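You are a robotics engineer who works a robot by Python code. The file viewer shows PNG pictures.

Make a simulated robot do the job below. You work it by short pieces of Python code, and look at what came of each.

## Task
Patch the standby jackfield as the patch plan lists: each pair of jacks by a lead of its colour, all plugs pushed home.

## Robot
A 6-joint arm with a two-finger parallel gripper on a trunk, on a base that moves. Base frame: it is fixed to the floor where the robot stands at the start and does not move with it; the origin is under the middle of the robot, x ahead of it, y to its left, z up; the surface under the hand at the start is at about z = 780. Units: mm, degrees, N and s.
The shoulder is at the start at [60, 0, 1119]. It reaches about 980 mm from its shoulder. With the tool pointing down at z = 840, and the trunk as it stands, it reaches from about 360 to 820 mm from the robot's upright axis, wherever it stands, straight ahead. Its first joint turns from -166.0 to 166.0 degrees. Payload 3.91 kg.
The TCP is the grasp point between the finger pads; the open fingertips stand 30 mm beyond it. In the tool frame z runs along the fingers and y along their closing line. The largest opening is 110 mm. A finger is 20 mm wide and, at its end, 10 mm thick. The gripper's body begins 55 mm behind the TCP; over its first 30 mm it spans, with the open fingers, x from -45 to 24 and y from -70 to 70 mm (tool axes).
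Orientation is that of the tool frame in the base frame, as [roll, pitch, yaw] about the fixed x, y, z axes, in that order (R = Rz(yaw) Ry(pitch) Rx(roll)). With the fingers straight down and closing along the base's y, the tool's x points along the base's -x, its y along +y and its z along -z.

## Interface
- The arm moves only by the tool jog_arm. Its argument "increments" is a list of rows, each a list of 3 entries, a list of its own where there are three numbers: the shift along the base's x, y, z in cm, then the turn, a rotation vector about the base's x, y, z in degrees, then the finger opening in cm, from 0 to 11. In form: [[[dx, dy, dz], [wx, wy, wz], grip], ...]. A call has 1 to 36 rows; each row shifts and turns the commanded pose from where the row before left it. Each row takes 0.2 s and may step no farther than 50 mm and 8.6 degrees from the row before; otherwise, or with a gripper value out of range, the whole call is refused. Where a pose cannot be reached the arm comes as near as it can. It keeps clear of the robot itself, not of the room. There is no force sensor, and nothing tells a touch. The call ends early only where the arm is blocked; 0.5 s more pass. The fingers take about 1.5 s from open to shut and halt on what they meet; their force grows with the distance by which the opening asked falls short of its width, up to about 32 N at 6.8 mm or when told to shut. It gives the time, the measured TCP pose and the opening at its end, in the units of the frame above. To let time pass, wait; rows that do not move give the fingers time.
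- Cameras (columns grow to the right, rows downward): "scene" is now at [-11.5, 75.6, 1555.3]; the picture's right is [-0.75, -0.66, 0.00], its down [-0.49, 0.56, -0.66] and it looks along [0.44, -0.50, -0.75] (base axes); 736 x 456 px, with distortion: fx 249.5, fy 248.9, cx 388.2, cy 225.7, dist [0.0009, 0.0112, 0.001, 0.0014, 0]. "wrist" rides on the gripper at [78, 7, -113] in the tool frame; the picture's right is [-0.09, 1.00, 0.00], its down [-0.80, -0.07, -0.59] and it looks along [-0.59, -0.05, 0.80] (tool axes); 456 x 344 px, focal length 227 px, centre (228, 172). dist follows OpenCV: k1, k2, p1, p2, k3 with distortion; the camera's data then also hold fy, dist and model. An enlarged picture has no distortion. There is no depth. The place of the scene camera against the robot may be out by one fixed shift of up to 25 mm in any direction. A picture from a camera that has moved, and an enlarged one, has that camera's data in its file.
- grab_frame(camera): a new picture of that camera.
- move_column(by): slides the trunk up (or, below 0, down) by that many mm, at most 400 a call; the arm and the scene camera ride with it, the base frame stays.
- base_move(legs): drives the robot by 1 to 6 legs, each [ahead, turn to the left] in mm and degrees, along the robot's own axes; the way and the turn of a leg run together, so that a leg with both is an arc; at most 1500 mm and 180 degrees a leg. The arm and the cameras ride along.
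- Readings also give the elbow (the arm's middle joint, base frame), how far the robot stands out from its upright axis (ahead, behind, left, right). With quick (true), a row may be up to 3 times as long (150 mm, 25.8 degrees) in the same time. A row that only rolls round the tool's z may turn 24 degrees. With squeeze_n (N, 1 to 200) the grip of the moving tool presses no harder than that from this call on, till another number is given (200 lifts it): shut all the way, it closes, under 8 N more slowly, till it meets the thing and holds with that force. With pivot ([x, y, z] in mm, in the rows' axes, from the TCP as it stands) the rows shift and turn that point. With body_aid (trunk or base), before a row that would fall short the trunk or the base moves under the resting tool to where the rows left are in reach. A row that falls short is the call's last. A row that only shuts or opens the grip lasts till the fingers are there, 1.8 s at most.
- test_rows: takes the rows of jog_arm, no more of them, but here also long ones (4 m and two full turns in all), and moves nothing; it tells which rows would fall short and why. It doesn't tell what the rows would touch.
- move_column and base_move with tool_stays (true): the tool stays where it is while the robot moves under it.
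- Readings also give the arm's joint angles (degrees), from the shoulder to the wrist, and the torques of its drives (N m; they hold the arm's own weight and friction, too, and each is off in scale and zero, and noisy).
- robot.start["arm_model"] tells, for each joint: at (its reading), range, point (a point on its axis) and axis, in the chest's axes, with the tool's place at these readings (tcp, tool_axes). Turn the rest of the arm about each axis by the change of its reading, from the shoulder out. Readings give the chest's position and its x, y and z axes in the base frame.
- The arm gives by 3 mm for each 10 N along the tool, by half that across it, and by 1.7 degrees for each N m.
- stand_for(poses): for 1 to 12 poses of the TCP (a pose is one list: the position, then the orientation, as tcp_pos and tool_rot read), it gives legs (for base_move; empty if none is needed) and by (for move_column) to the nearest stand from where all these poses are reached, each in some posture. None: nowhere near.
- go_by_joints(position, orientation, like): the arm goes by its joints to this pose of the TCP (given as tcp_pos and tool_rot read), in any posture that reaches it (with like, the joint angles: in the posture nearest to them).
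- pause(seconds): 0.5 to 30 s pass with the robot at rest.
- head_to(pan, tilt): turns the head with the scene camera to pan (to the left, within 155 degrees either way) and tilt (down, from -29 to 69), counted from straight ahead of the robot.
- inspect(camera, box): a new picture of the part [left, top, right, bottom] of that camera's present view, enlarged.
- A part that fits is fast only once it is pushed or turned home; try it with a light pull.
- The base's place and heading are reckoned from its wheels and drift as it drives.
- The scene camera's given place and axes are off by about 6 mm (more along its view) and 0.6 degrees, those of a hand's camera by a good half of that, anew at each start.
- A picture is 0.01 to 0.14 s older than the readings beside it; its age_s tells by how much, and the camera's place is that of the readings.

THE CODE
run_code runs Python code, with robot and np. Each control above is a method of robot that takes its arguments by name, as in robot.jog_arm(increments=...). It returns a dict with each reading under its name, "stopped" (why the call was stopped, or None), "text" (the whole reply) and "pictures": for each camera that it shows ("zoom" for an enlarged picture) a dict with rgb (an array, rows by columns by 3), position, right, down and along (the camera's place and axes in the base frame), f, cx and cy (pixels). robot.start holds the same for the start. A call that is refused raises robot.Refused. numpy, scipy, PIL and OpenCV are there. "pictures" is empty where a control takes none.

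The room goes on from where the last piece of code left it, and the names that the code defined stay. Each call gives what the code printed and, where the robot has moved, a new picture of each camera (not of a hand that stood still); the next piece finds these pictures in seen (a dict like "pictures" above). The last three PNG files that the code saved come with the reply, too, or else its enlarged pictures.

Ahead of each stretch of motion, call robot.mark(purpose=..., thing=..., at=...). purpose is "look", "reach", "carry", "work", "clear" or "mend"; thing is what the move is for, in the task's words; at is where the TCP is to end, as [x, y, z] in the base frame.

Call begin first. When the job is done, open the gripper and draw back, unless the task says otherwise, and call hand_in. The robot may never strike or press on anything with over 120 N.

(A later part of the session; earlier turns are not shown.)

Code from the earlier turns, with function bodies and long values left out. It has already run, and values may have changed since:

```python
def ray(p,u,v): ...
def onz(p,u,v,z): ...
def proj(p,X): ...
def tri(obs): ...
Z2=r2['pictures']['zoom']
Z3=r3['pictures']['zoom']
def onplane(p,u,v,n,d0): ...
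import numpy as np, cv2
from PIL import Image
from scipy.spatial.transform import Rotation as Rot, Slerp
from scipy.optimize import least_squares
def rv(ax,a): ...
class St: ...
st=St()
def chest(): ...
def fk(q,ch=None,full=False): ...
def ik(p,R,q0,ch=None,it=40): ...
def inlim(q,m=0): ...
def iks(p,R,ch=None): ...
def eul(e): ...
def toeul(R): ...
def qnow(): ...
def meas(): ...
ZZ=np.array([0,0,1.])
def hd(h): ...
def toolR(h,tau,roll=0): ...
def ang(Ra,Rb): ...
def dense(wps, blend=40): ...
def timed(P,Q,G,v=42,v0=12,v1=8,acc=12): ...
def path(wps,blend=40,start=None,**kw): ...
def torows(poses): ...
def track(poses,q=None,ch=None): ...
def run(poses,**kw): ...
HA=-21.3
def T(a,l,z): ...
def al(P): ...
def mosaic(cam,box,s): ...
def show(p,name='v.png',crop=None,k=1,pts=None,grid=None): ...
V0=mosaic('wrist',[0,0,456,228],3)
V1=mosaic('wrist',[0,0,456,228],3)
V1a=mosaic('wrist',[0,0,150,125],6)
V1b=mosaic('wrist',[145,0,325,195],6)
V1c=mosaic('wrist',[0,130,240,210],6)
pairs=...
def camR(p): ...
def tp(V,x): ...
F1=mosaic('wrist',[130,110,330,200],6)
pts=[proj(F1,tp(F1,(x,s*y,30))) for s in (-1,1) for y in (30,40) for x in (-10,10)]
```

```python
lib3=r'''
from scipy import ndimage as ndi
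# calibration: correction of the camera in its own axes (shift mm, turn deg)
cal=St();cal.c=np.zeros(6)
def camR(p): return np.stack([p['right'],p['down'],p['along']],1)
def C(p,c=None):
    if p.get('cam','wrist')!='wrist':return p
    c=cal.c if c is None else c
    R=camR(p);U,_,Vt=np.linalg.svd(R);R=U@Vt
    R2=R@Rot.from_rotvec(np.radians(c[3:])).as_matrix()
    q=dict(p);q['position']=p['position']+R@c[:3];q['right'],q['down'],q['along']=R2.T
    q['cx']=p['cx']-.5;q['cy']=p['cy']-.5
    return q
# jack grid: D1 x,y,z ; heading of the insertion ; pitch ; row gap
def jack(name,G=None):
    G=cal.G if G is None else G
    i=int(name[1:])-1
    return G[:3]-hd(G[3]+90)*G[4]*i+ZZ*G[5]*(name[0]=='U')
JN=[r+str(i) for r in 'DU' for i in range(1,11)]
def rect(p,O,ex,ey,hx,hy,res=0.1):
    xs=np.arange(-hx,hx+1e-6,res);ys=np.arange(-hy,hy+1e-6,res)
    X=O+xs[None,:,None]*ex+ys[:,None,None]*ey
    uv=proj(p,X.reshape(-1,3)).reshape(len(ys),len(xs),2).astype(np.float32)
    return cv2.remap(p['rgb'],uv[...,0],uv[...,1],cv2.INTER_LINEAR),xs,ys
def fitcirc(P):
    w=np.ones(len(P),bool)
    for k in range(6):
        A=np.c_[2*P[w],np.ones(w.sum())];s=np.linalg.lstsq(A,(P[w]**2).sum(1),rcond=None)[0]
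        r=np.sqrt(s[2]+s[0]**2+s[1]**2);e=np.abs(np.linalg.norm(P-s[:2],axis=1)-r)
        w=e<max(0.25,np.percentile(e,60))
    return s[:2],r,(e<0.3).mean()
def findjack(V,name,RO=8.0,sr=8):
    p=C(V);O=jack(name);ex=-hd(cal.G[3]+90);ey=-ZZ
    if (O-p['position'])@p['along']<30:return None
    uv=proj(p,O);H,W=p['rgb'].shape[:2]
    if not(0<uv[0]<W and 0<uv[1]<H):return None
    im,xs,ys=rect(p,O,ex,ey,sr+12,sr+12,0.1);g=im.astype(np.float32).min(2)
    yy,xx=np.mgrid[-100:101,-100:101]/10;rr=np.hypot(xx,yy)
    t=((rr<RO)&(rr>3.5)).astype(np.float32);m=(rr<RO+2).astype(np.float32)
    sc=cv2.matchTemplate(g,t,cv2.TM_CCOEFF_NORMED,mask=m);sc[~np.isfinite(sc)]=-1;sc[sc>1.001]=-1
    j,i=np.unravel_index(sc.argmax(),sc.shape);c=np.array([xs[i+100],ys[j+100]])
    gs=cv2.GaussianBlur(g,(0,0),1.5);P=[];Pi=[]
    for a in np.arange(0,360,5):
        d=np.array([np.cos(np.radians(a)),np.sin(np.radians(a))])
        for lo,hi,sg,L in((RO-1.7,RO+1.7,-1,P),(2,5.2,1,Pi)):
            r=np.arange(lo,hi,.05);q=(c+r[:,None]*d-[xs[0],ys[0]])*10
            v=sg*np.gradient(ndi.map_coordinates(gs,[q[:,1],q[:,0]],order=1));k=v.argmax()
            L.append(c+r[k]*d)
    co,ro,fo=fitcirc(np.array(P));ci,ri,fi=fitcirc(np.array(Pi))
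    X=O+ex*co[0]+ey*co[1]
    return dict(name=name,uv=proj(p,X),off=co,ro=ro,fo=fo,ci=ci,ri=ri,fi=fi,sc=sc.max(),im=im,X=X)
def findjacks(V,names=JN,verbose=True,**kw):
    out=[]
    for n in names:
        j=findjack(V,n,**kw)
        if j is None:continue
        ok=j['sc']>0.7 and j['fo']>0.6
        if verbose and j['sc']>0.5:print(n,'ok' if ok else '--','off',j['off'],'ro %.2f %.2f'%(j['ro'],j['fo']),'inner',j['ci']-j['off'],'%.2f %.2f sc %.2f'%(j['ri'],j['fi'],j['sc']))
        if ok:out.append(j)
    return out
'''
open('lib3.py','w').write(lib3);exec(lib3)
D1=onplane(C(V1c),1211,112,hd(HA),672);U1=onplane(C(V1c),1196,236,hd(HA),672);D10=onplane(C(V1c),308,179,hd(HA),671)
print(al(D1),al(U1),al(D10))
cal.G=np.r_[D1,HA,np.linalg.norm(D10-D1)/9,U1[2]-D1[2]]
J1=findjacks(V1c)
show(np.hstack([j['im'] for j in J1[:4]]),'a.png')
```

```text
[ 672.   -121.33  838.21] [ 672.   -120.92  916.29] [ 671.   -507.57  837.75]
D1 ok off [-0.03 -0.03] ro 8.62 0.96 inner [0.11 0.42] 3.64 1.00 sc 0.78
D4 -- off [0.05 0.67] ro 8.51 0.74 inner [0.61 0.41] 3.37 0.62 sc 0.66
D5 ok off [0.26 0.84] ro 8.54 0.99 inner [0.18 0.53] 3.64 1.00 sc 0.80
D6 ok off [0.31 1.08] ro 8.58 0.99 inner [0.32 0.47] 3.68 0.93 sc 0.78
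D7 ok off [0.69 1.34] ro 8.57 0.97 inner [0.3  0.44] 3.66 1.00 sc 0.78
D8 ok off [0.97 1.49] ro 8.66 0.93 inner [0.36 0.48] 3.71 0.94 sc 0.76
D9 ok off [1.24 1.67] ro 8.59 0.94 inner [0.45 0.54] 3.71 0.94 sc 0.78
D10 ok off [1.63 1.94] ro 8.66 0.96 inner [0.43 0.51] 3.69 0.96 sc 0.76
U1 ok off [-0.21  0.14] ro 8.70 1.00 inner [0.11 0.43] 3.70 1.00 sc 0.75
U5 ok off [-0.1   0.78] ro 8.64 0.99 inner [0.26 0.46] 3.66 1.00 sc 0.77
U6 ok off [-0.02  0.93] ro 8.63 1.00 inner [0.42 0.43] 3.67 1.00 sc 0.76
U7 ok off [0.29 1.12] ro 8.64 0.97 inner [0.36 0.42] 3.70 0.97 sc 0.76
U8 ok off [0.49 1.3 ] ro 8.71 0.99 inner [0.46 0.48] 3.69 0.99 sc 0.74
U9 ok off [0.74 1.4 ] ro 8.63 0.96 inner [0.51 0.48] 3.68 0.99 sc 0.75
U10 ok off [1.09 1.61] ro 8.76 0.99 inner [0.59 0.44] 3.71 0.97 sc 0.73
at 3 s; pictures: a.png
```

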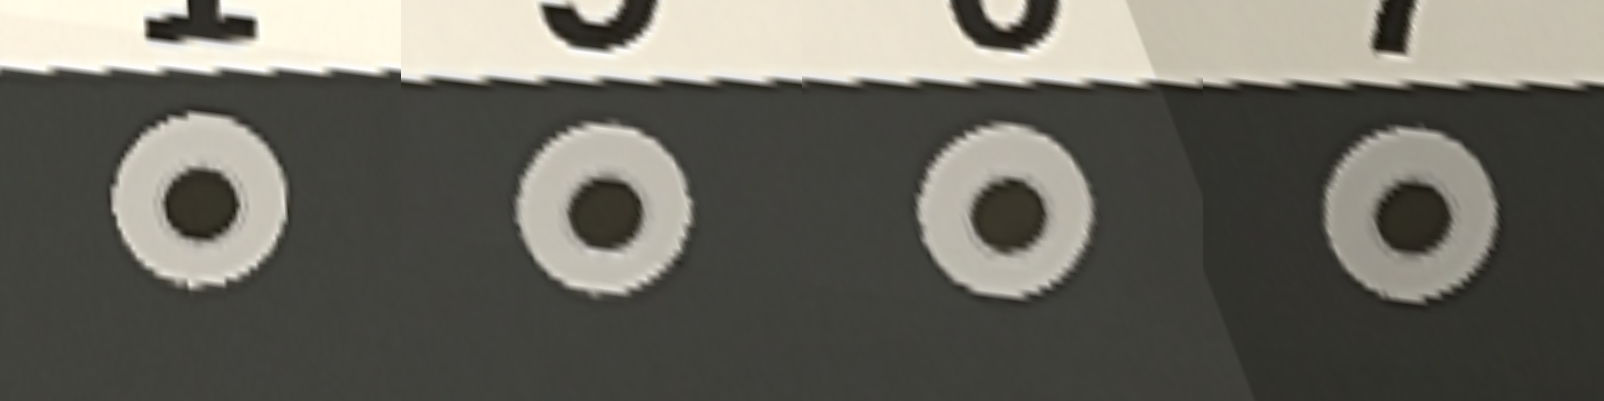

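```python
a0=onz(Z2,655,441,781);a1=onz(Z2,525,336,781);n=np.cross(a1-a0,ZZ);n/=np.linalg.norm(n)
TL=onplane(Z2,600,142,n,n@a0);print('card TL',al(TL),'BL',al(a0),'foot',al(a1),'foot by wrist',al(onz(C(V1a),271,741,782)))
def plug2(V,back,front,z=788):
    p=C(V);b=onz(p,*back,z);f=onz(p,*front,z);d=f-b
    return b,f,np.degrees(np.arctan2(d[1],d[0]))
for n,(b,f,t) in dict(A=((596,610),(676,659),(746,705)),B=((640,530),(722,582),(797,629))).items():
    B,F,h=plug2(V1a,b,f);_,Tp,h2=plug2(V1a,b,t);print(n,al(B),al(F),al(Tp),h-HA,h2-HA,np.linalg.norm(F-B),np.linalg.norm(Tp-F))
for n,(b,f,t) in dict(A=((160+25,317),(136,220),(79,124)),B=((302,268),(257,165),(208,61))).items():
    B,F,h=plug2(V1b,b,f);_,Tp,h2=plug2(V1b,b,t);print('Y3',n,al(B),al(F),al(Tp),h-HA,h2-HA,np.linalg.norm(F-B),np.linalg.norm(Tp-F))
print('dia',np.linalg.norm(onz(C(V1b),801,42,788)-onz(C(V1b),845,45,788)),'cable',np.linalg.norm(onz(C(V1b),779,260,783)-onz(C(V1b),791,262,783)))
B,F,h=plug2(V1a,(596,610),(746,705));g=B+hd(h)*14
R=toolR(h,45);P=g-R@np.array([-6,0,26.])
print('wrist at grasp',al(P-205*R[:,2]),iks(P,R))
Ph=P-25*hd(h)+110*ZZ
ps=path([(Ph+T(-20,60,130),Rot.from_rotvec(0.25*Rot.from_matrix(st.R@R.T).as_rotvec()).as_matrix()@R,36),(Ph,R,32)],blend=100)
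Qs,E=track(ps)
for (p_,R_,g_),q in zip(ps,Qs): print(al(p_),al(p_-205*R_[:,2]),q)
```

```text
card TL [ 556.51 -527.33 1045.21] BL [ 407.98 -547.78  781.  ] foot [ 595.63 -521.95  781.  ] foot by wrist [ 597.98 -511.55  782.  ]
A [ 552.5  -346.71  788.  ] [ 575.04 -324.48  788.  ] [ 597.1 -304.6  788. ] 44.59811657047912 43.34944243164128 31.652692854166553 29.69719418813862
B [ 523.88 -316.19  788.  ] [ 546.03 -293.79  788.  ] [ 567.11 -272.15  788.  ] 45.320614093251464 45.52468081736245 31.502581062057025 30.214925309956755
Y3 A [ 466.3  -145.08  788.  ] [ 436.62 -154.12  788.  ] [ 409.34 -165.01  788.  ] 196.95254513971148 199.28780466190278 31.02406938153995 29.373358747192878
Y3 B [ 455.13 -102.91  788.  ] [ 424.99 -111.89  788.  ] [ 396.97 -121.28  788.  ] 196.58687095860958 197.53448240416768 31.45328383211054 29.552097853472976
dia 13.544187522442225 cable 4.165526969376596
wrist at grasp [ 446.98 -446.31  955.58] [array([71.28, 65.96, 81.74, 59.69, 54.84, 40.74]), array([  71.28,   65.96,   81.74, -120.31,  -54.84, -139.26])]
[ 441.4   -44.99 1187.36] [ 424.68  -47.42 1391.67] [ 31.77  -1.45 117.57   1.76  59.42  -9.47]
[ 444.21  -54.98 1182.09] [ 429.54  -62.37 1386.43] [ 33.83  -0.1  116.96   3.36  59.64  -8.67]
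[ 448.42  -69.95 1174.18] [ 436.24  -85.   1378.27] [ 36.81   1.99 115.95   5.73  60.03  -7.35]
[ 453.33  -87.43 1164.96] [ 443.14 -111.63 1368.27] [ 40.14   4.51 114.65   8.43  60.59  -5.64]
[ 458.25 -104.9  1155.73] [ 449.   -138.37 1357.77] [ 43.29   7.12 113.22  11.06  61.25  -3.73]
[ 463.16 -122.37 1146.51] [ 453.83 -165.07 1346.79] [ 46.28   9.78 111.66  13.62  61.99  -1.6 ]
[ 468.07 -139.84 1137.28] [ 457.61 -191.61 1335.36] [ 49.1   12.48 110.    16.13  62.78   0.73]
[ 472.98 -157.32 1128.06] [ 460.37 -217.85 1323.51] [ 51.77  15.2  108.23  18.59  63.6    3.29]
[ 477.9  -174.79 1118.83] [ 462.15 -243.65 1311.28] [ 54.29  17.94 106.38  21.01  64.44   6.06]
[ 482.81 -192.26 1109.61] [ 462.97 -268.9  1298.7 ] [ 56.66  20.67 104.46  23.4   65.27   9.04]
[ 487.72 -209.74 1100.38] [ 462.92 -293.47 1285.85] [ 58.89  23.38 102.46  25.77  66.07  12.24]
[ 492.63 -227.21 1091.15] [ 462.05 -317.27 1272.75] [ 60.99  26.07 100.42  28.12  66.82  15.63]
[ 497.55 -244.68 1081.93] [ 460.46 -340.2  1259.49] [62.95 28.73 98.34 30.45 67.49 19.23]
[ 502.46 -262.15 1072.69] [ 458.25 -362.16 1246.09] [64.8  31.34 96.22 32.78 68.07 23.01]
[ 507.26 -278.96 1061.5 ] [ 455.4  -382.46 1230.69] [66.48 33.99 94.29 35.18 68.27 26.83]
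[ 511.87 -294.66 1046.97] [ 451.96 -400.56 1211.96] [67.98 36.74 92.67 37.71 67.94 30.52]
[ 516.29 -309.24 1029.11] [ 448.04 -416.44 1189.96] [69.32 39.61 91.31 40.4  67.13 34.03]
[ 520.53 -322.69 1007.88] [ 443.77 -430.06 1164.74] [70.5  42.63 90.17 43.26 65.89 37.3 ]
[ 524.57 -335.03  983.32] [ 439.27 -441.44 1136.38] [71.54 45.84 89.16 46.34 64.28 40.3 ]
[ 528.54 -346.94  957.51] [ 434.79 -451.28 1107.01] [72.46 49.15 88.05 49.53 62.57 43.22]
[ 531.57 -356.02  937.84] [ 431.52 -458.05 1084.83] [73.1  51.69 87.05 52.   61.3  45.48]
[ 533.46 -361.69  925.54] [ 429.56 -461.97 1071.07] [73.47 53.28 86.37 53.55 60.51 46.91]
[ 534.21 -363.96  920.63] [ 428.8  -463.47 1065.58] [73.61 53.92 86.08 54.17 60.2  47.49]
at 3 s; pictures: none, as the robot has not moved
```

```python
robot.mark(purpose='reach',thing='blue lead plug for DESK 5',at=list(P))
r=run(ps)
V2=mosaic('wrist',[0,0,456,200],4)
show(V2,'v.png',k=0.8,grid=100)
S2=mosaic('scene',[330,110,520,300],5)
show(S2,'s.png')
```

```text
t 8.5 tcp [363.6, -534.9, 920.2] err [-1.9 -1.7 -0.4] [ 0.15 -0.37 -0.05] grip 32.6 q [74.  54.1 85.8 54.3 60.7 47.2]
at 9 s; pictures: scene, wrist, v.png, s.png
```

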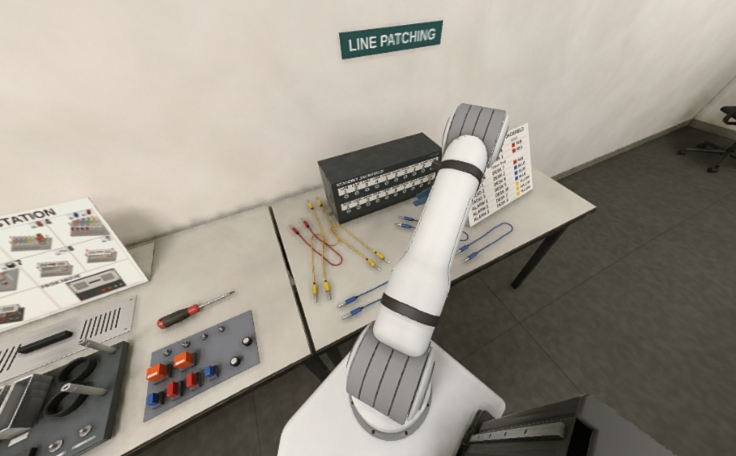

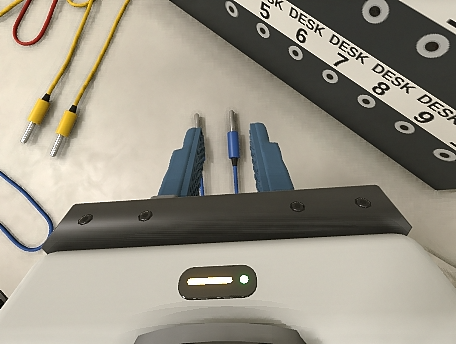

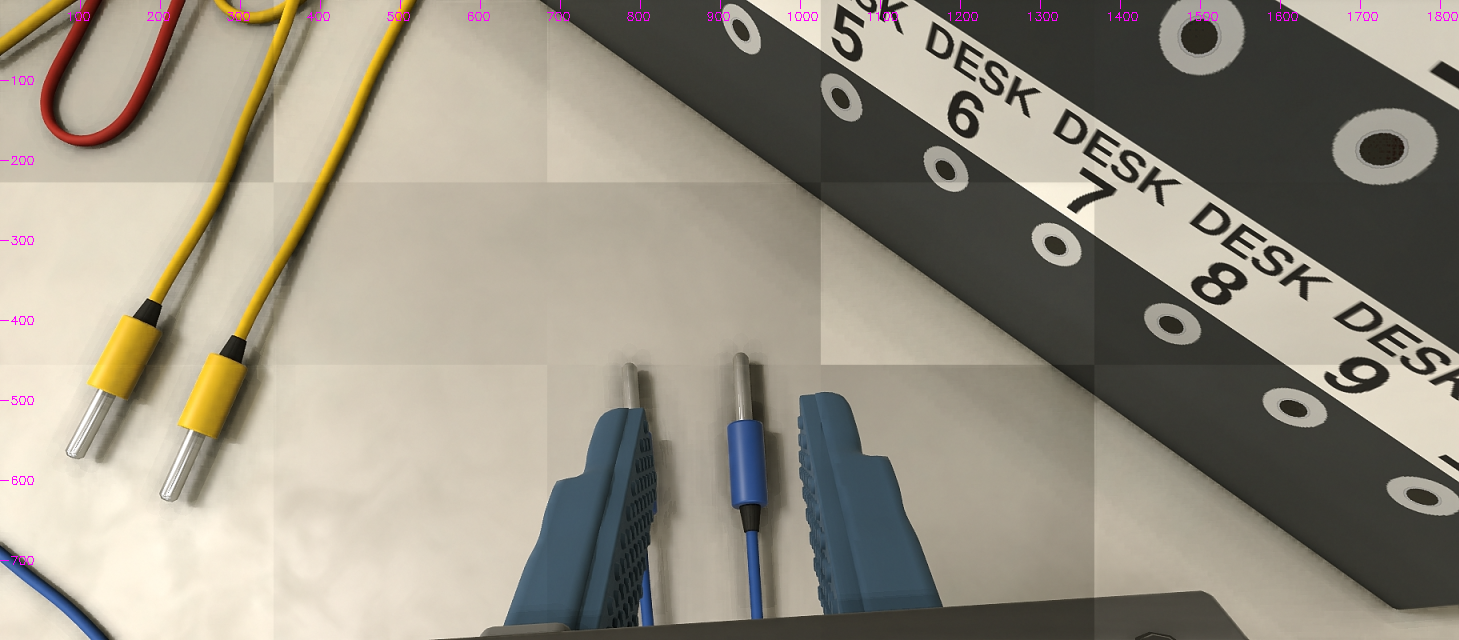

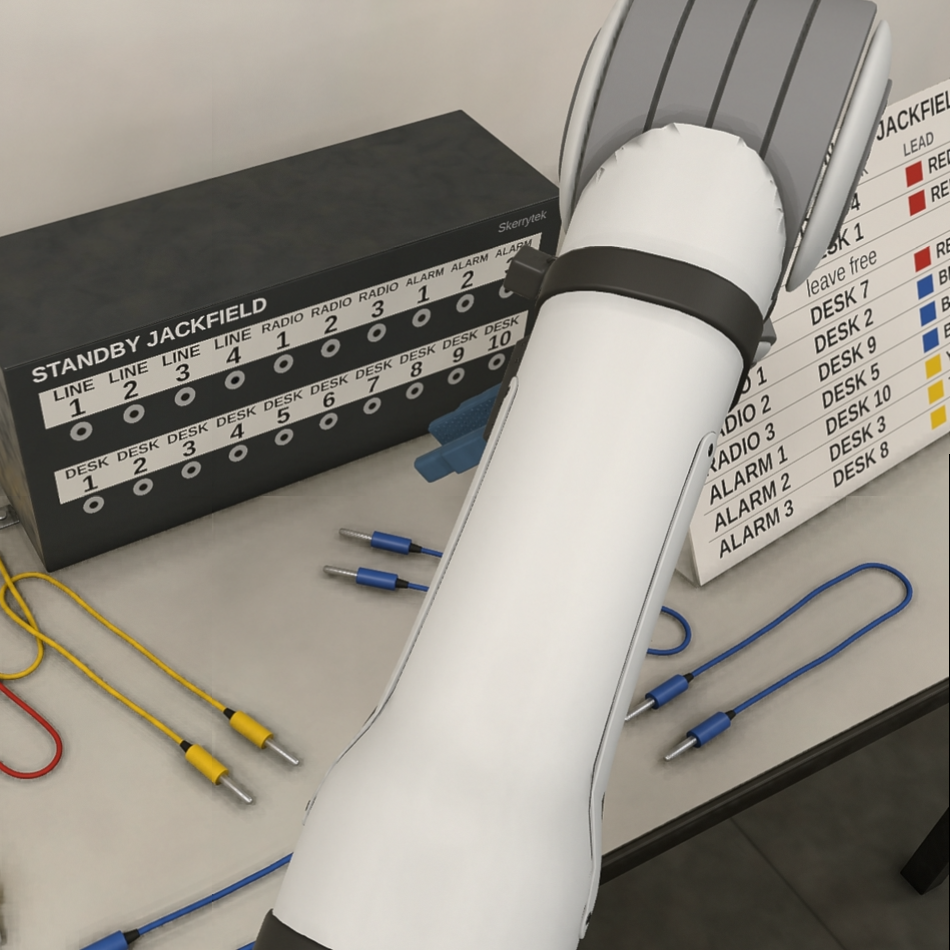

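```python
J2=findjacks(V2,RO=8.6)
F2=mosaic('wrist',[176,95,290,175],6)
show(F2,'a.png',k=2,grid=50)
show(V0,'b.png',crop=(380,330,480,480),k=5,grid=20)
show(V0,'c.png',crop=(880,330,980,480),k=5,grid=20)
```

```text
D4 ok off [ 0.49 -9.48] ro 8.26 1.00 inner [-0.23  0.41] 3.59 1.00 sc 0.89
D5 ok off [-0.87 -9.21] ro 8.27 1.00 inner [-0.28  0.4 ] 3.59 1.00 sc 0.89
D6 ok off [-2.47 -8.93] ro 8.27 1.00 inner [-0.04  0.42] 3.59 1.00 sc 0.89
D7 ok off [-3.84 -8.66] ro 8.25 1.00 inner [-0.09  0.42] 3.59 1.00 sc 0.90
D8 ok off [-5.37 -8.39] ro 8.31 1.00 inner [0.02 0.43] 3.59 1.00 sc 0.91
D9 ok off [-6.89 -8.12] ro 8.25 1.00 inner [0.12 0.44] 3.59 1.00 sc 0.89
D10 ok off [-8.42 -7.84] ro 8.31 0.92 inner [0.26 0.46] 3.60 1.00 sc 0.88
U7 ok off [-3.29 -5.83] ro 8.28 0.85 inner [-0.1   0.29] 3.60 1.00 sc 0.84
U8 ok off [-4.85 -5.58] ro 8.35 1.00 inner [0.03 0.33] 3.59 1.00 sc 0.92
at 9 s; pictures: a.png, b.png, c.png
```

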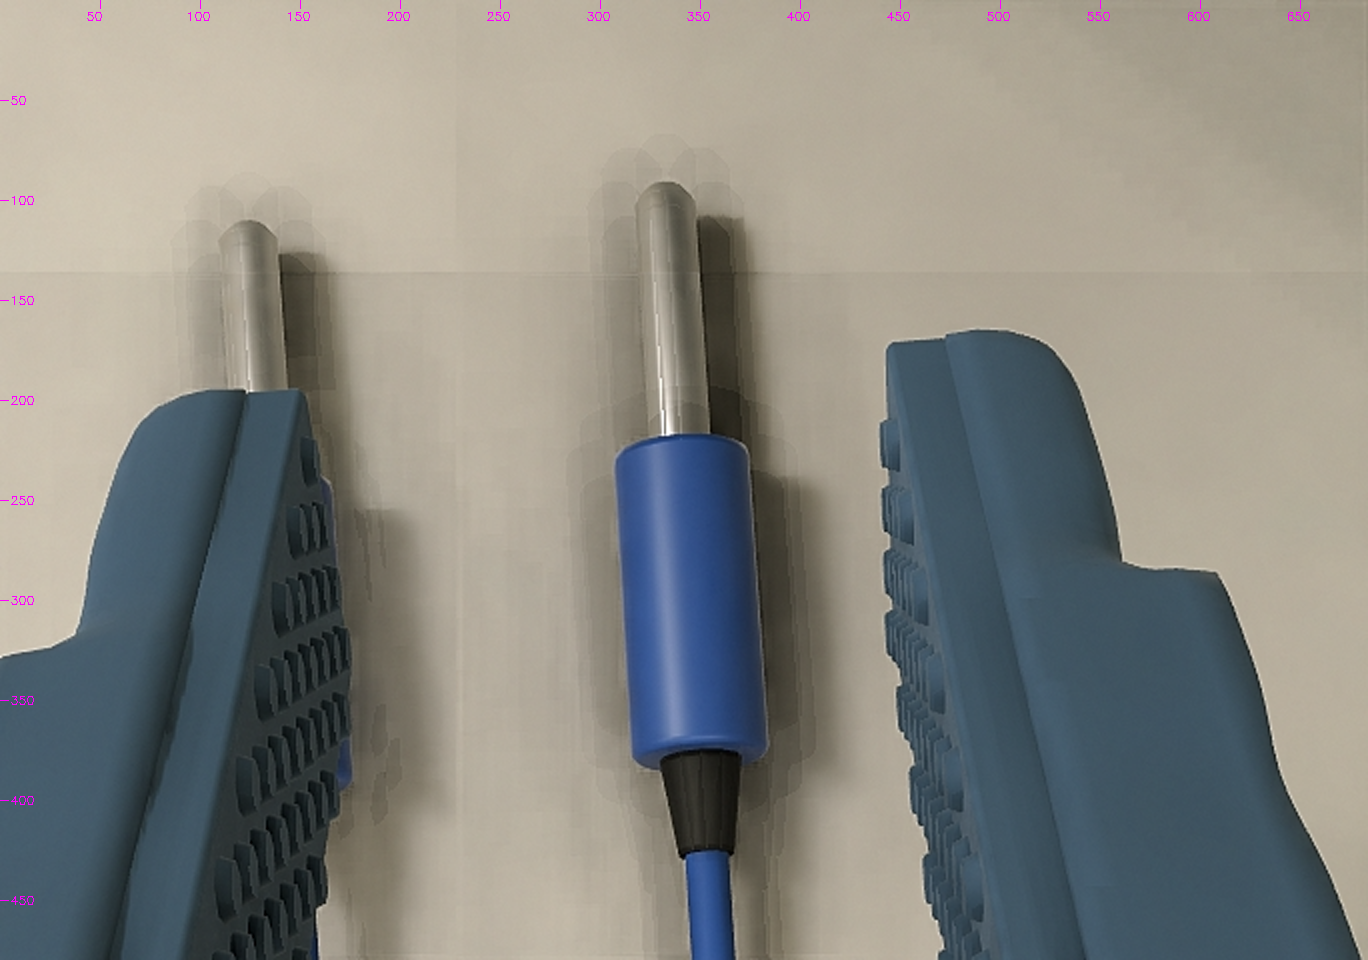

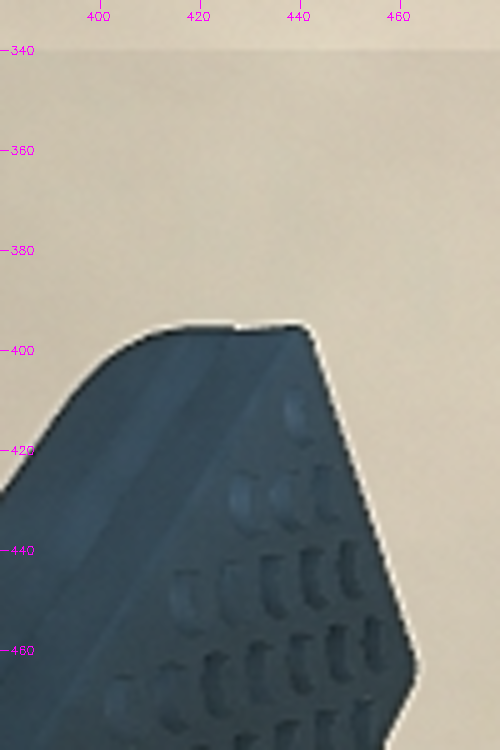

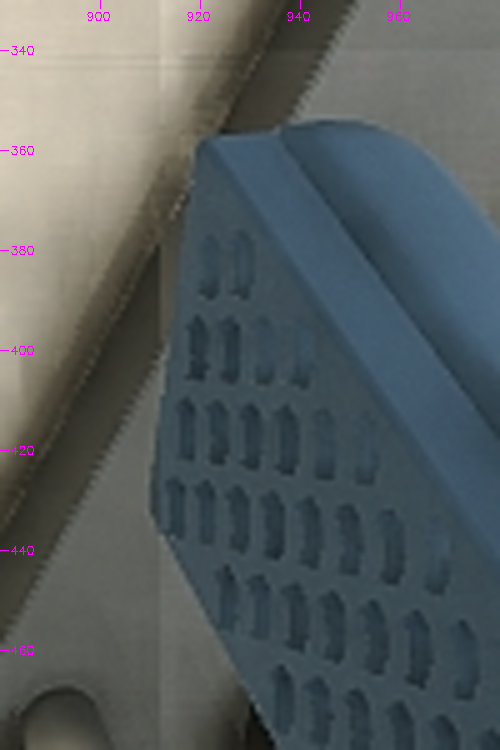

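```python
lib4=r'''
JOBS=[]   # (view, name, uv)
def addjacks(V,js):
    for j in js:
        if j['fi']>0.85:
            O=j['X']-hd(cal.G[3]+90)*(j['ci']-j['off'])[0]-ZZ*(j['ci']-j['off'])[1]
            JOBS.append((V,j['name'],proj(C(V),O)))
def vkey(V): return tuple(np.round(V['position'],1))
def ba(verbose=True,sp=0.25,sr=0.06):
    keys=sorted({vkey(V) for V,_,_ in JOBS}|{vkey(V) for o in POBS.values() for V,_,_ in o});ki={k:i for i,k in enumerate(keys)}
    pn=list(POBS);X0=[tri([(C(V),u,v) for V,u,v in POBS[n]]) for n in pn]
    x0=np.r_[cal.c,cal.G,0.8,10,30,np.zeros(6*len(keys)),np.ravel(X0)]
    def res(x,parts=False):
        c=x[:6];G=x[6:12];dy,w,zt=x[12:15];vn=x[15:15+6*len(keys)].reshape(-1,6);X=x[15+6*len(keys):].reshape(-1,3)
        cache={}
        def cam(V):
            if id(V) not in cache: cache[id(V)]=C(V,c+vn[ki[vkey(V)]])
            return cache[id(V)]
        rj=np.array([(proj(cam(V),jack(n,G))-uv)*1362/V['f']/1.0 for V,n,uv in JOBS]).ravel()
        rp=np.array([(proj(cam(V),X[i])-[u,v])*1362/V['f']/3 for i,n in enumerate(pn) for V,u,v in POBS[n]]).ravel()
        rf=[]
        for V,g,sx,sy,u,v in FOBS:
            p=C(V,c);Rc=camR(p);# camera against tool: use the mean nominal mount
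            q=dict(p);q['position']=MP+MR@c[:3];q['right'],q['down'],q['along']=(MR@Rot.from_rotvec(np.radians(c[3:])).as_matrix()).T
            rf.append((proj(q,np.array([sx*w,sy*(g/2+dy),zt]))-[u,v])*1362/V['f']/2)
        rf=np.ravel(rf)
        pr=np.r_[c[:3]/4,c[3:]/0.5,(dy-.8)/.7,(w-10)/.7,(zt-30)/.7,(vn/[sp,sp,sp,sr,sr,sr]).ravel()]
        if parts:return rj,rp,rf,vn,X
        return np.r_[rj,rp,rf,pr]
    s=least_squares(res,x0,loss='soft_l1',x_scale='jac');x=s.x
    cov=np.sqrt(np.diag(np.linalg.inv(s.jac.T@s.jac)))
    cal.c=x[:6].copy();cal.G=x[6:12].copy()
    rj,rp,rf,vn,X=res(x,True)
    if verbose:
        print('cam',x[:6],'+-',cov[:6]);print('grid',al(x[6:9]),x[9:12],'+-',cov[6:12]);print('finger',x[12:15])
        print('rms',rj.std(),rp.std() if len(rp) else 0,rf.std());print('view noise',np.abs(vn).max(0))
        for n,P in zip(pn,X):print(n,al(P))
'''
open('lib4.py','w').write(lib4);exec(lib4)
Vs=(V0,V1,V2)
MP=np.mean([V['R'].T@(V['position']-V['tcp']) for V in Vs],0);MR=Rot.from_matrix([V['R'].T@camR(V) for V in Vs]).mean().as_matrix()
for V in Vs: print(V['R'].T@(V['position']-V['tcp']),np.degrees(Rot.from_matrix(MR.T@V['R'].T@camR(V)).as_rotvec()))
addjacks(V1c,J1);addjacks(V2,J2)
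FOBS=[(V0,110,1,-1,441.5,394.5),(V0,110,-1,-1,463.7,464),(V0,110,1,1,919.5,357.5),(V0,110,-1,1,910,433),(F1,60,1,-1,311,114),(F1,60,-1,-1,342,256),(F1,60,1,1,840,71),(F1,60,-1,1,836,222),(F2,32.6,1,-1,151,194),(F2,32.6,1,1,443.5,171)]
POBS=dict(b1Arel=[(V1a,570,596),(F2,353.5,424)],b1Atip=[(V1a,746,705),(F2,332.5,91)],b1Btip=[(V1a,797,629),(F2,124,110)],y3Atip=[(V1b,79,124),(V2,209,624)],y3Btip=[(V1b,208,61),(V2,91,571)])
for n in ('y1Lf','y1Lb','y1Rf','y1Rb','y2Lb','y2Rb','rb','bolt'): POBS[n]=[(V0,*pairs[n][0]),(V1b,*pairs[n][1])]
ba()
```

```text
[  78.5     8.   -114.84] [ 0.12 -0.08  0.04]
[  78.83    7.92 -114.38] [-0.07  0.08 -0.02]
[  80.14    7.45 -113.85] [-0.05 -0.   -0.01]
cam [-0.96  2.06 -0.89 -0.15  0.34 -0.16] +- [0.21 0.49 0.98 0.08 0.06 0.08]
grid [ 674.53 -119.47  840.72] [-21.21  42.81  77.63] +- [0.56 0.45 0.89 0.1  0.07 0.19]
finger [ 0.85  9.88 30.15]
rms 0.14055178218398556 0.2779055584422704 0.4251548908881204
view noise [0.02 0.03 0.03 0.02 0.02 0.02]
b1Arel [ 550.81 -353.49  788.78]
b1Atip [ 602.82 -304.68  787.05]
b1Btip [ 572.4  -272.53  786.32]
y3Atip [ 413.   -165.16  787.32]
y3Btip [ 400.09 -121.36  787.61]
y1Lf [410.28  66.44 787.28]
y1Lb [443.06  62.77 788.22]
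y1Rf [420.8  107.08 785.86]
y1Rb [453.24 100.91 787.1 ]
y2Lb [816.52 -37.91 788.41]
y2Rb [818.83   1.66 786.43]
rb [724.63  47.51 786.29]
bolt [754.73 -59.18 784.86]
at 9 s; pictures: none, as the robot has not moved
```

```python
lib5=r'''
PD=dict(rb=6.8,lb=32.,rs=3.17,ls=30.,lr=10.,r0=4.1,r1=2.7)
def axis(x): return hd(x[3])*np.cos(np.radians(x[4]))+ZZ*np.sin(np.radians(x[4]))
def contour(x,cam,D):
    # x: barrel front centre xyz, heading, pitch -> 3d points, helper points (outward), tags
    O=x[:3];d=axis(x);w=cam-O;wa=w@d;e1=w-wa*d;dist=np.linalg.norm(e1);e1/=dist;e2=np.cross(d,e1)
    P=[];N=[];tag=[]
    def side(s0,s1,r0,r1,n,t):
        for sg in(-1,1):
            for f in np.linspace(0,1,n):
                r=r0+(r1-r0)*f;c=r/dist;nn=e1*c+sg*e2*np.sqrt(1-c*c)
                P.append(O+d*(s0+(s1-s0)*f)+nn*r);N.append(nn);tag.append(t)
    def rim(s,r,out,angs,t,far):
        for a in np.radians(angs):
            nn=e1*np.cos(a)*(-1 if far else 1)+e2*np.sin(a)
            P.append(O+d*s+nn*r);N.append(d*out);tag.append(t)
    side(-D['lb']+2,-2,D['rb'],D['rb'],14,0)
    side(5,D['ls']-5,D['rs'],D['rs'],12,1)
    side(-D['lb']-D['lr']+1.5,-D['lb']-5,D['r1']+.15*(D['r0']-D['r1']),D['r1']+.5*(D['r0']-D['r1']),3,2)
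    ff=wa>0;bf=wa<-D['lb']
    rim(0,D['rb']-.2,1,[-60,-52,-44,-38,38,44,52,60]+([] if ff else [-25,-12,0,12,25]),3,ff)
    rim(-D['lb'],D['rb']-.2,-1,[-64,-58,-52,-46,46,52,58,64]+([] if bf else [-25,-12,0,12,25]),4,bf)
    rim(D['ls'],1.5,1,[-25,0,25],5,wa>D['ls'])
    rim(-D['lb']-D['lr'],D['r1'],-1,[-25,-12,0,12,25],6,False)
    return np.array(P),np.array(N),np.array(tag)
def fingermask(p,g,P):
    # True where the sight line to P runs through a finger (tool frame from the camera mount)
    Rt,pt=toolof(p);c=Rt.T@(p['position']-pt);X=(P-pt)@Rt
    s=np.linspace(0.3,1,120)[None,:,None];Y=c+(X[:,None,:]-c)*s
    return ((np.abs(Y[...,1])>g/2-1.0)&(np.abs(Y[...,1])<g/2+22)&(np.abs(Y[...,0])<11+np.clip(30-Y[...,2],0,99)*.06)&(Y[...,2]<31)).any(1)
def mount():
    return MP+MR@cal.c[:3],MR@Rot.from_rotvec(np.radians(cal.c[3:])).as_matrix()
def toolof(p):
    mp,mr=mount();Rt=camR(p)@mr.T;return Rt,p['position']-Rt@mp
def fitplug(V,x0,prior=None,g=None,free=(),name=None,wins=(2.5,1.5,1,.6,.5),k=2):
    p=C(V);lab=cv2.GaussianBlur(cv2.cvtColor(p['rgb'],cv2.COLOR_RGB2LAB).astype(np.float32),(0,0),0.8)*[0.6,1.2,1.2]
    x=np.r_[x0,[PD[f] for f in free]].astype(float);H,W=lab.shape[:2]
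    def DD(x): D=dict(PD);D.update(zip(free,x[5:]));return D
    for win in wins:
        P,N,tag=contour(x,p['position'],DD(x));uv=proj(p,P);n=proj(p,P+N*.1)-uv;n/=np.linalg.norm(n,axis=1)[:,None]
        sc=p['f']/((x[:3]-p['position'])@p['along']);ts=np.arange(-win*sc,win*sc+.01,.25)
        ok=(uv[:,0]>3)&(uv[:,0]<W-4)&(uv[:,1]>3)&(uv[:,1]<H-4)
        if g is not None: ok&=~fingermask(p,g,P)
        Q=uv[:,None,:]+ts[None,:,None]*n[:,None,:]
        v=np.stack([ndi.map_coordinates(lab[...,c],[Q[...,1],Q[...,0]],order=1,mode='nearest') for c in range(3)],-1)
        gr=np.linalg.norm(np.gradient(v,axis=1),axis=2)*4*np.exp(-.5*(ts/(win*sc*.9))**2)
        j=gr.argmax(1);E=Q[np.arange(len(Q)),j];wt=np.clip(gr.max(1)/8,0,1)*ok*(j>0)*(j<len(ts)-1)
        def res(x):
            P,_,_=contour(x,p['position'],DD(x));r=((proj(p,P)-E)*n).sum(1)*wt/0.8
            return np.r_[r,prior(x) if prior else []]
        s=least_squares(res,x,loss='cauchy',f_scale=1+win);x=s.x
    r=res(x)[:len(E)]*.8;good=(wt>.3)&(np.abs(r)<1.2)
    cov=np.sqrt(np.diag(np.linalg.pinv(s.jac.T@s.jac)))
    if name:
        P,N,tag=contour(x,p['position'],DD(x));uv=proj(p,P);lo=np.maximum(uv.min(0)-70,0).astype(int);hi=(uv.max(0)+70).astype(int)
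        im=np.ascontiguousarray(cv2.resize(p['rgb'][lo[1]:hi[1],lo[0]:hi[0]],None,fx=k,fy=k,interpolation=cv2.INTER_CUBIC))
        for a,o,gd in zip(uv,wt,good):
            cv2.circle(im,tuple(int(t) for t in (a-lo+.5)*k),2,(0,255,0) if gd else ((255,0,255) if o>0 else (128,128,128)),-1)
        Image.fromarray(im).save(name)
    print('plug',al(x[:3]),'head %.2f pitch %.2f'%((x[3]-HA+180)%360-180,x[4]),x[5:],'+-',cov,'good %d/%d'%(good.sum(),(wt>0).sum()))
    return x
def ontable(z=787.3,sz=1.0,sp=2):
    return lambda x:[(x[2]-16*np.sin(np.radians(x[4]))-z)/sz,x[4]/sp]
'''
open('lib5.py','w').write(lib5);exec(lib5)
B,F,h=plug2(F2,(350,378),(341,230),787.3)
xA=fitplug(F2,np.r_[F,h,0],ontable(sz=.3),g=32.6,free=('rb','lb','rs','ls','lr'),name='a.png')
B,F,h=plug2(V1a,(596,610),(676,659),787.3)
xA1=fitplug(V1a,np.r_[F,h,0],ontable(sz=.3),free=('rb','lb','rs','ls','lr'),name='b.png',k=3)
B,F,h=plug2(V1b,(302,268),(257,165),787.3)
x_=fitplug(V1b,np.r_[F,h,0],ontable(sz=.3),free=('rb','lb','rs','ls','lr'),name='c.png',k=3)
for V in Vs:
    Rt,pt=toolof(C(V));print(pt-V['cmd'][0],V['tcp']-V['cmd'][0])
```

```text
plug [ 581.16 -325.07  787.3 ] head 42.43 pitch -0.04 [ 6.9  31.83  2.54 29.12 10.15] +- [0.1  0.05 0.51 0.08 1.48 0.04 0.09 0.04 0.49 0.22] good 85/87
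Traceback (most recent call last):
  File "code15", line 70, in <module>
    xA1=fitplug(V1a,np.r_[F,h,0],ontable(sz=.3),free=('rb','lb','rs','ls','lr'),name='b.png',k=3)
ValueError: operands could not be broadcast together with shapes (92,2) (87,2)
at 9 s; pictures: a.png
```

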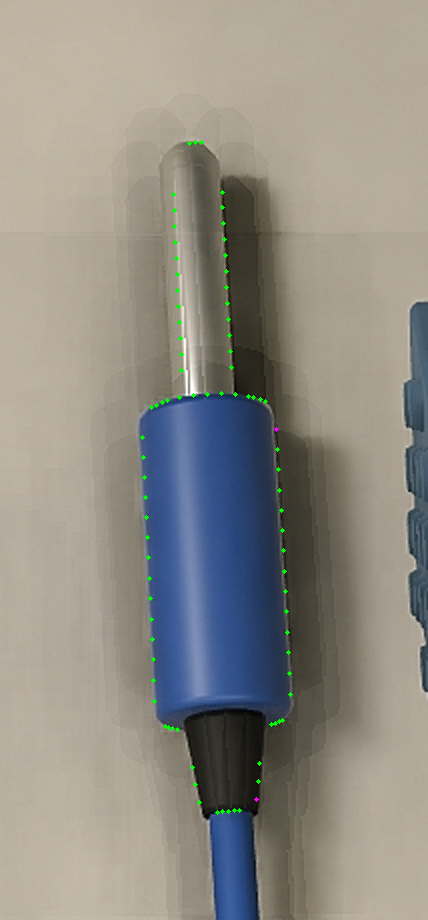

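```python
lib5=lib5.replace("+([] if ff else [-25,-12,0,12,25]),3,ff)",",3,ff);rim(0,D['rb']-.2,1,[-25,-12,0,12,25],7 if ff else 3,ff)").replace("+([] if bf else [-25,-12,0,12,25]),4,bf)",",4,bf);rim(-D['lb'],D['rb']-.2,-1,[-25,-12,0,12,25],7 if bf else 4,bf)")
lib5=lib5.replace("*(j<len(ts)-1)","*(j<len(ts)-1)*(tag!=7)*np.where(tag==1,.45,1)").replace("rb=6.8,lb=32.,rs=3.17,ls=30.","rb=6.9,lb=31.9,rs=3.17,ls=29.5")
open('lib5.py','w').write(lib5);exec(lib5)
B,F,h=plug2(F2,(350,378),(341,230),787.3)
xA=fitplug(F2,np.r_[F,h,0],ontable(sz=.3),g=32.6,free=('rb','lb','ls','lr'),name='a.png')
B,F,h=plug2(V1a,(596,610),(676,659),787.3)
xA1=fitplug(V1a,np.r_[F,h,0],ontable(sz=.3),free=('rb','lb','ls','lr'),name='b.png',k=3)
B,F,h=plug2(V1b,(302,268),(257,165),787.3)
x_=fitplug(V1b,np.r_[F,h,0],ontable(sz=.3),free=('rb','lb','ls','lr'),name='c.png',k=3)
for V in Vs:
    Rt,pt=toolof(C(V));print(pt-V['cmd'][0],V['tcp']-V['cmd'][0])
```

```text
plug [ 580.97 -324.85  787.25] head 43.12 pitch -0.21 [ 6.91 31.77 29.29 10.24] +- [0.1  0.06 0.51 0.11 1.48 0.03 0.09 0.5  0.23] good 79/87
plug [ 580.63 -325.82  787.32] head 43.88 pitch 0.08 [ 6.83 31.36 28.81 10.2 ] +- [0.25 0.33 0.52 1.13 1.53 0.06 0.25 0.24 0.18] good 77/87
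plug [ 429.03 -112.35  787.39] head -161.99 pitch 0.34 [ 6.98 30.89 29.85 10.13] +- [0.13 0.12 0.54 0.36 1.6  0.05 0.19 0.18 0.18] good 82/87
[0.4  0.04 0.32] [0. 0. 0.]
[ 0.04 -1.68 -0.84] [-0.51 -1.8  -1.  ]
[-1.18 -1.07 -0.1 ] [-1.91 -1.74 -0.43]
at 9 s; pictures: a.png, b.png, c.png
```

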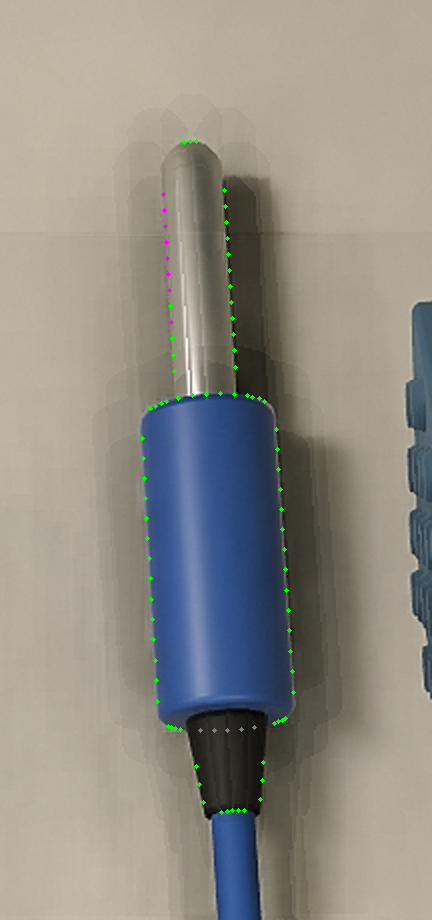

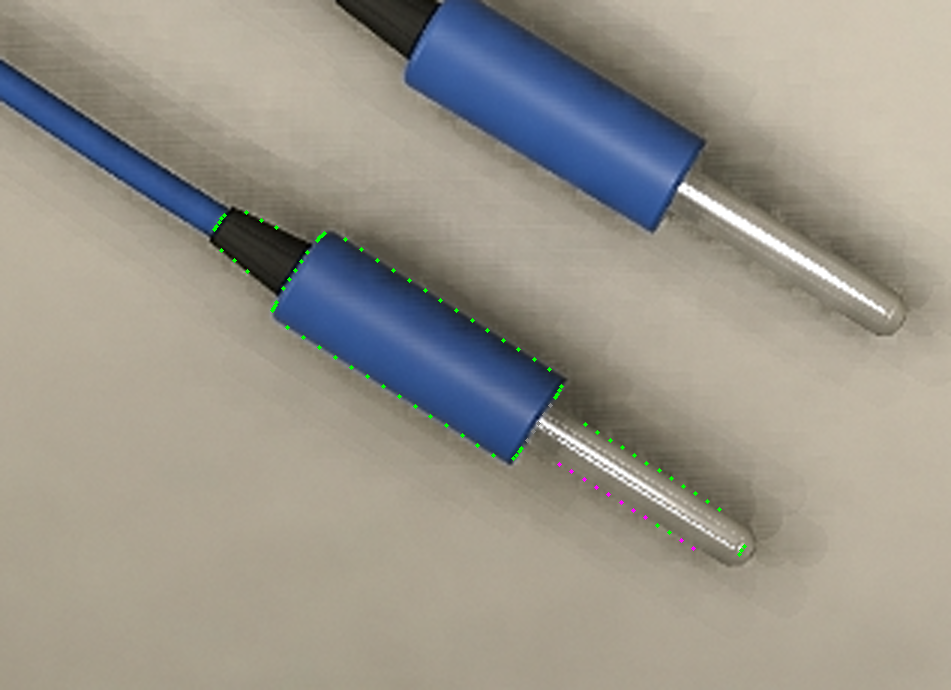

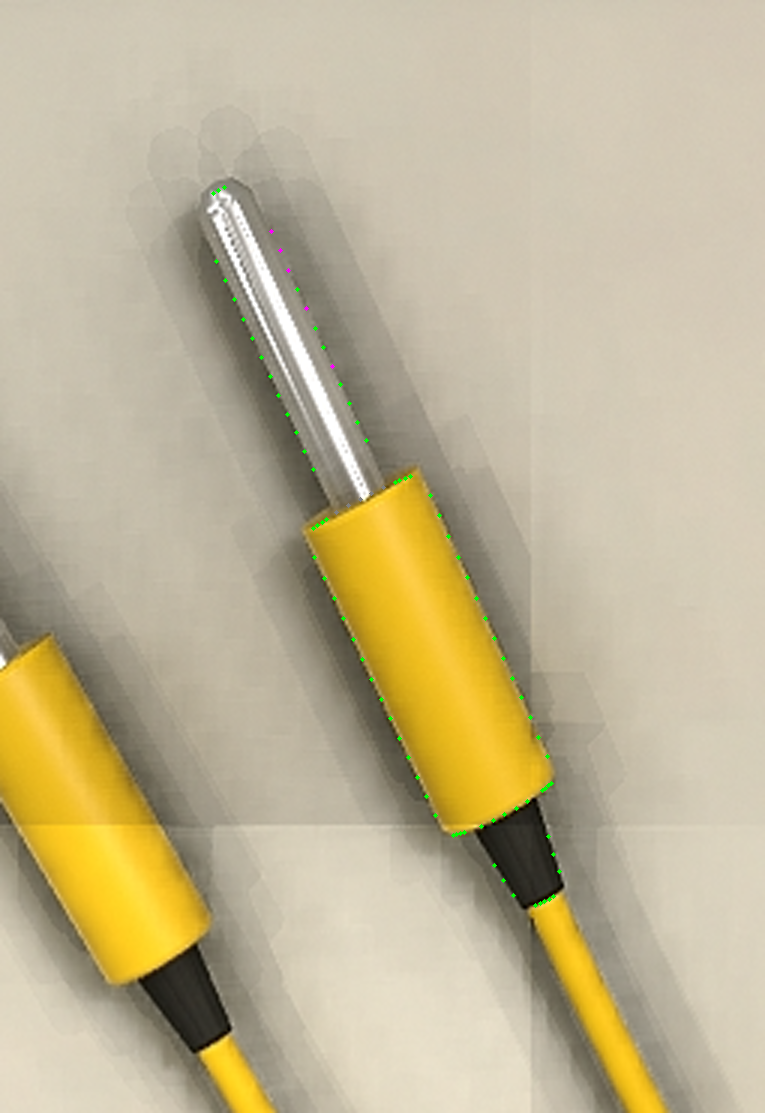

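```python
PD.update(rb=6.95,lb=31.7,ls=29.6,lr=10.2)
lib6=r'''
TAU=45.
def gpt(tau=None,hh=6.2):
    t=np.radians(TAU if tau is None else tau);return np.array([-10+hh*np.sin(t),0,30-hh*np.cos(t)])
def graspose(x,s=-20,tau=None,dh=0,hh=6.2):
    tau=TAU if tau is None else tau
    R=toolR(x[3]+dh,tau);g=x[:3]+axis(x)*s
    return g-R@gpt(tau,hh),R
def truepose(V=None):
    V=V if V is not None else dict(robot.grab_frame(camera='wrist')['pictures']['wrist'],cam='wrist')
    Rt,pt=toolof(C(V));return pt,Rt
def offs(V=None):
    pt,Rt=truepose(V);return pt-st.p,Rt@st.R.T
def hold(n=1,g=None): return [(st.p.copy(),st.R.copy(),st.g if g is None else g)]*n
def intool(V,x):
    Rt,pt=toolof(C(V));return Rt.T@(x[:3]-pt),Rt.T@axis(x)
def fromtool(pt,Rt,o,d):
    D=Rt@d;return np.r_[pt+Rt@o,np.degrees(np.arctan2(D[1],D[0])),np.degrees(np.arcsin(D[2]))]
def chk(ps,step=1):
    Qs,E=track(ps)
    print('rows',len(ps),'ikerr %.2f'%E.max(),'inlim',all(inlim(q,2) for q in Qs),'min|q6| %.0f'%np.abs(Qs[:,4]).min(),'maxdq',np.abs(np.diff(np.vstack([qnow(),Qs]),axis=0)).max(0),'qend',Qs[-1])
    return Qs
'''
open('lib6.py','w').write(lib6);exec(lib6)
P,R=graspose(xA);e,Re=offs(F2);print(e,np.degrees(Rot.from_matrix(Re).as_rotvec()),al(P))
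Pc=P-e;Rc=Re.T@R
ps=path([(Pc+30*ZZ-3*hd(xA[3]),Rc,30),(Pc,Rc,28)],blend=30,v=32,v1=5,acc=9)
chk(ps)
robot.mark(purpose='reach',thing='blue lead plug for DESK 5',at=list(P))
r=run(ps+[(Pc,Rc,28),(Pc,Rc,0)])
G1=mosaic('wrist',[176,80,290,175],6)
pt,Rt=truepose(G1);print('true-target',pt-P)
x=fitplug(G1,xA,ontable(sz=2),g=r['grip_width'],name='a.png')
print(intool(G1,x))
show(G1,'b.png')
```

```text
[-1.18 -1.07 -0.1 ] [ 0.14 -0.33 -0.03] [ 556.05 -348.19  809.41]
rows 7 ikerr 0.00 inlim True min|q6| 54 maxdq [0.73 2.9  1.24 1.29 1.41 1.36] qend [70.89 66.17 81.21 59.6  54.47 41.41]
t 10.9 tcp [391.9, -526.1, 809.5] err [-0.9 -0.8 -0. ] [ 0.07 -0.35 -0.13] grip 12.4 q [71.1 66.3 81.1 59.9 54.8 41.1]
true-target [ 1.07  1.87 -0.73]
plug [ 581.95 -322.05  781.54] head 42.98 pitch 1.41 [ 6.91 31.77 29.29 10.24] +- [0.17 0.09 0.45 0.1  0.3  0.   0.   0.   0.  ] good 41/47
(array([ 5.58, -0.12, 44.  ]), array([0.72, 0.  , 0.69]))
at 11 s; pictures: scene, wrist, a.png, b.png
```

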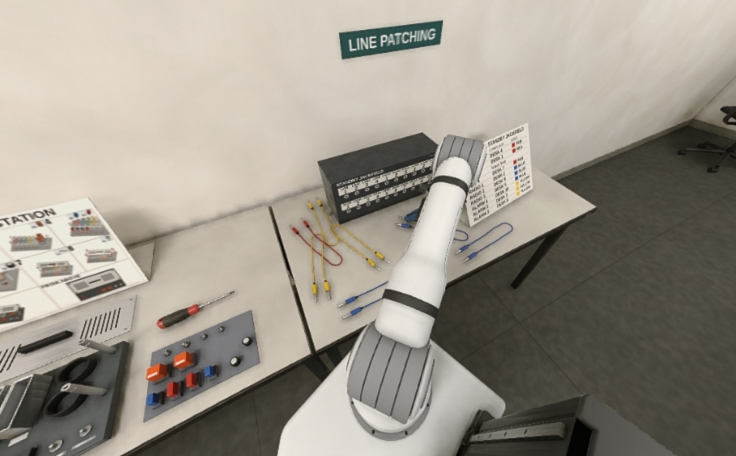

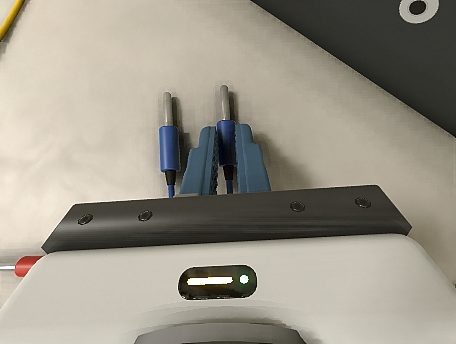

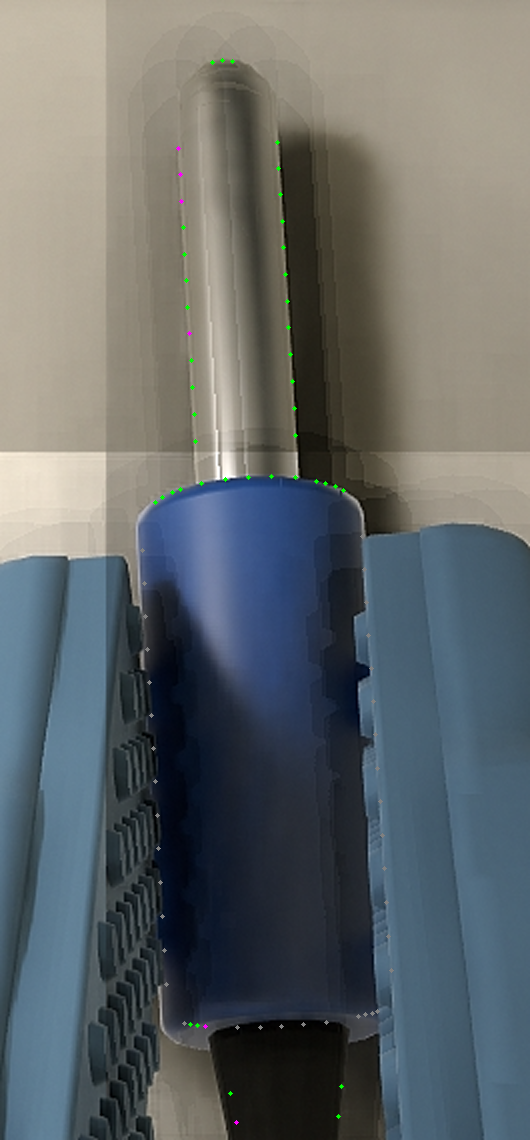

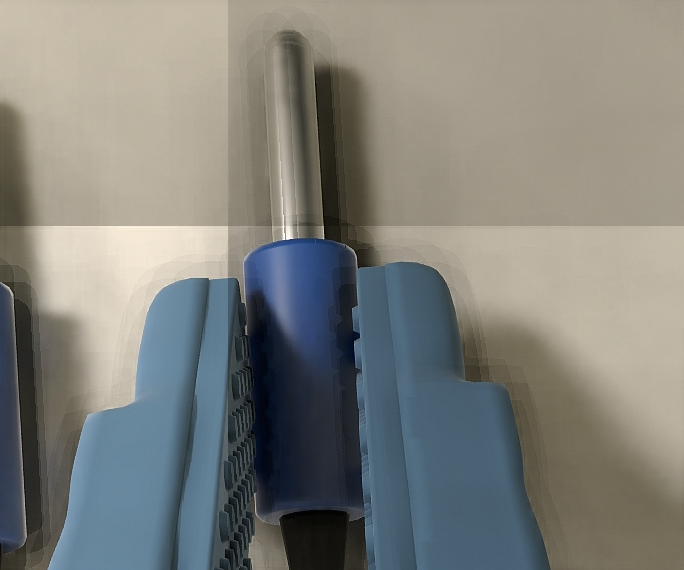

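```python
V3=mosaic('wrist',[140,0,456,205],6)
J3=findjacks(V3,RO=8.3)
show(V3,'v.png',k=0.6,grid=100)
B,F,h=plug2(V3,(186,1020),(165,775),787.3)
xB=fitplug(V3,np.r_[F,h,0],ontable(sz=.2,sp=.5),g=12.4,free=('rb','lb','rs','ls','lr'),name='a.png')
B,F,h=plug2(V1a,(640,530),(722,582),787.3)
xB1=fitplug(V1a,np.r_[F,h,0],ontable(sz=.3))
```

```text
D7 -- off [0.21 2.33] ro 7.37 0.60 inner [-0.64 -0.87] 3.70 1.00 sc 0.56
<string>:11: RuntimeWarning: invalid value encountered in sqrt
plug [ 550.5  -293.39  787.23] head 44.49 pitch -0.26 [ 6.91 31.69  3.1  28.55 10.2 ] +- [0.06 0.1  0.25 0.21 0.55 0.03 0.08 0.06 0.24 0.  ] good 53/63
plug [ 551.32 -294.71  786.55] head 44.89 pitch -2.59 [] +- [0.07 0.23 0.34 0.5  0.76] good 77/87
at 11 s; pictures: v.png, a.png
```

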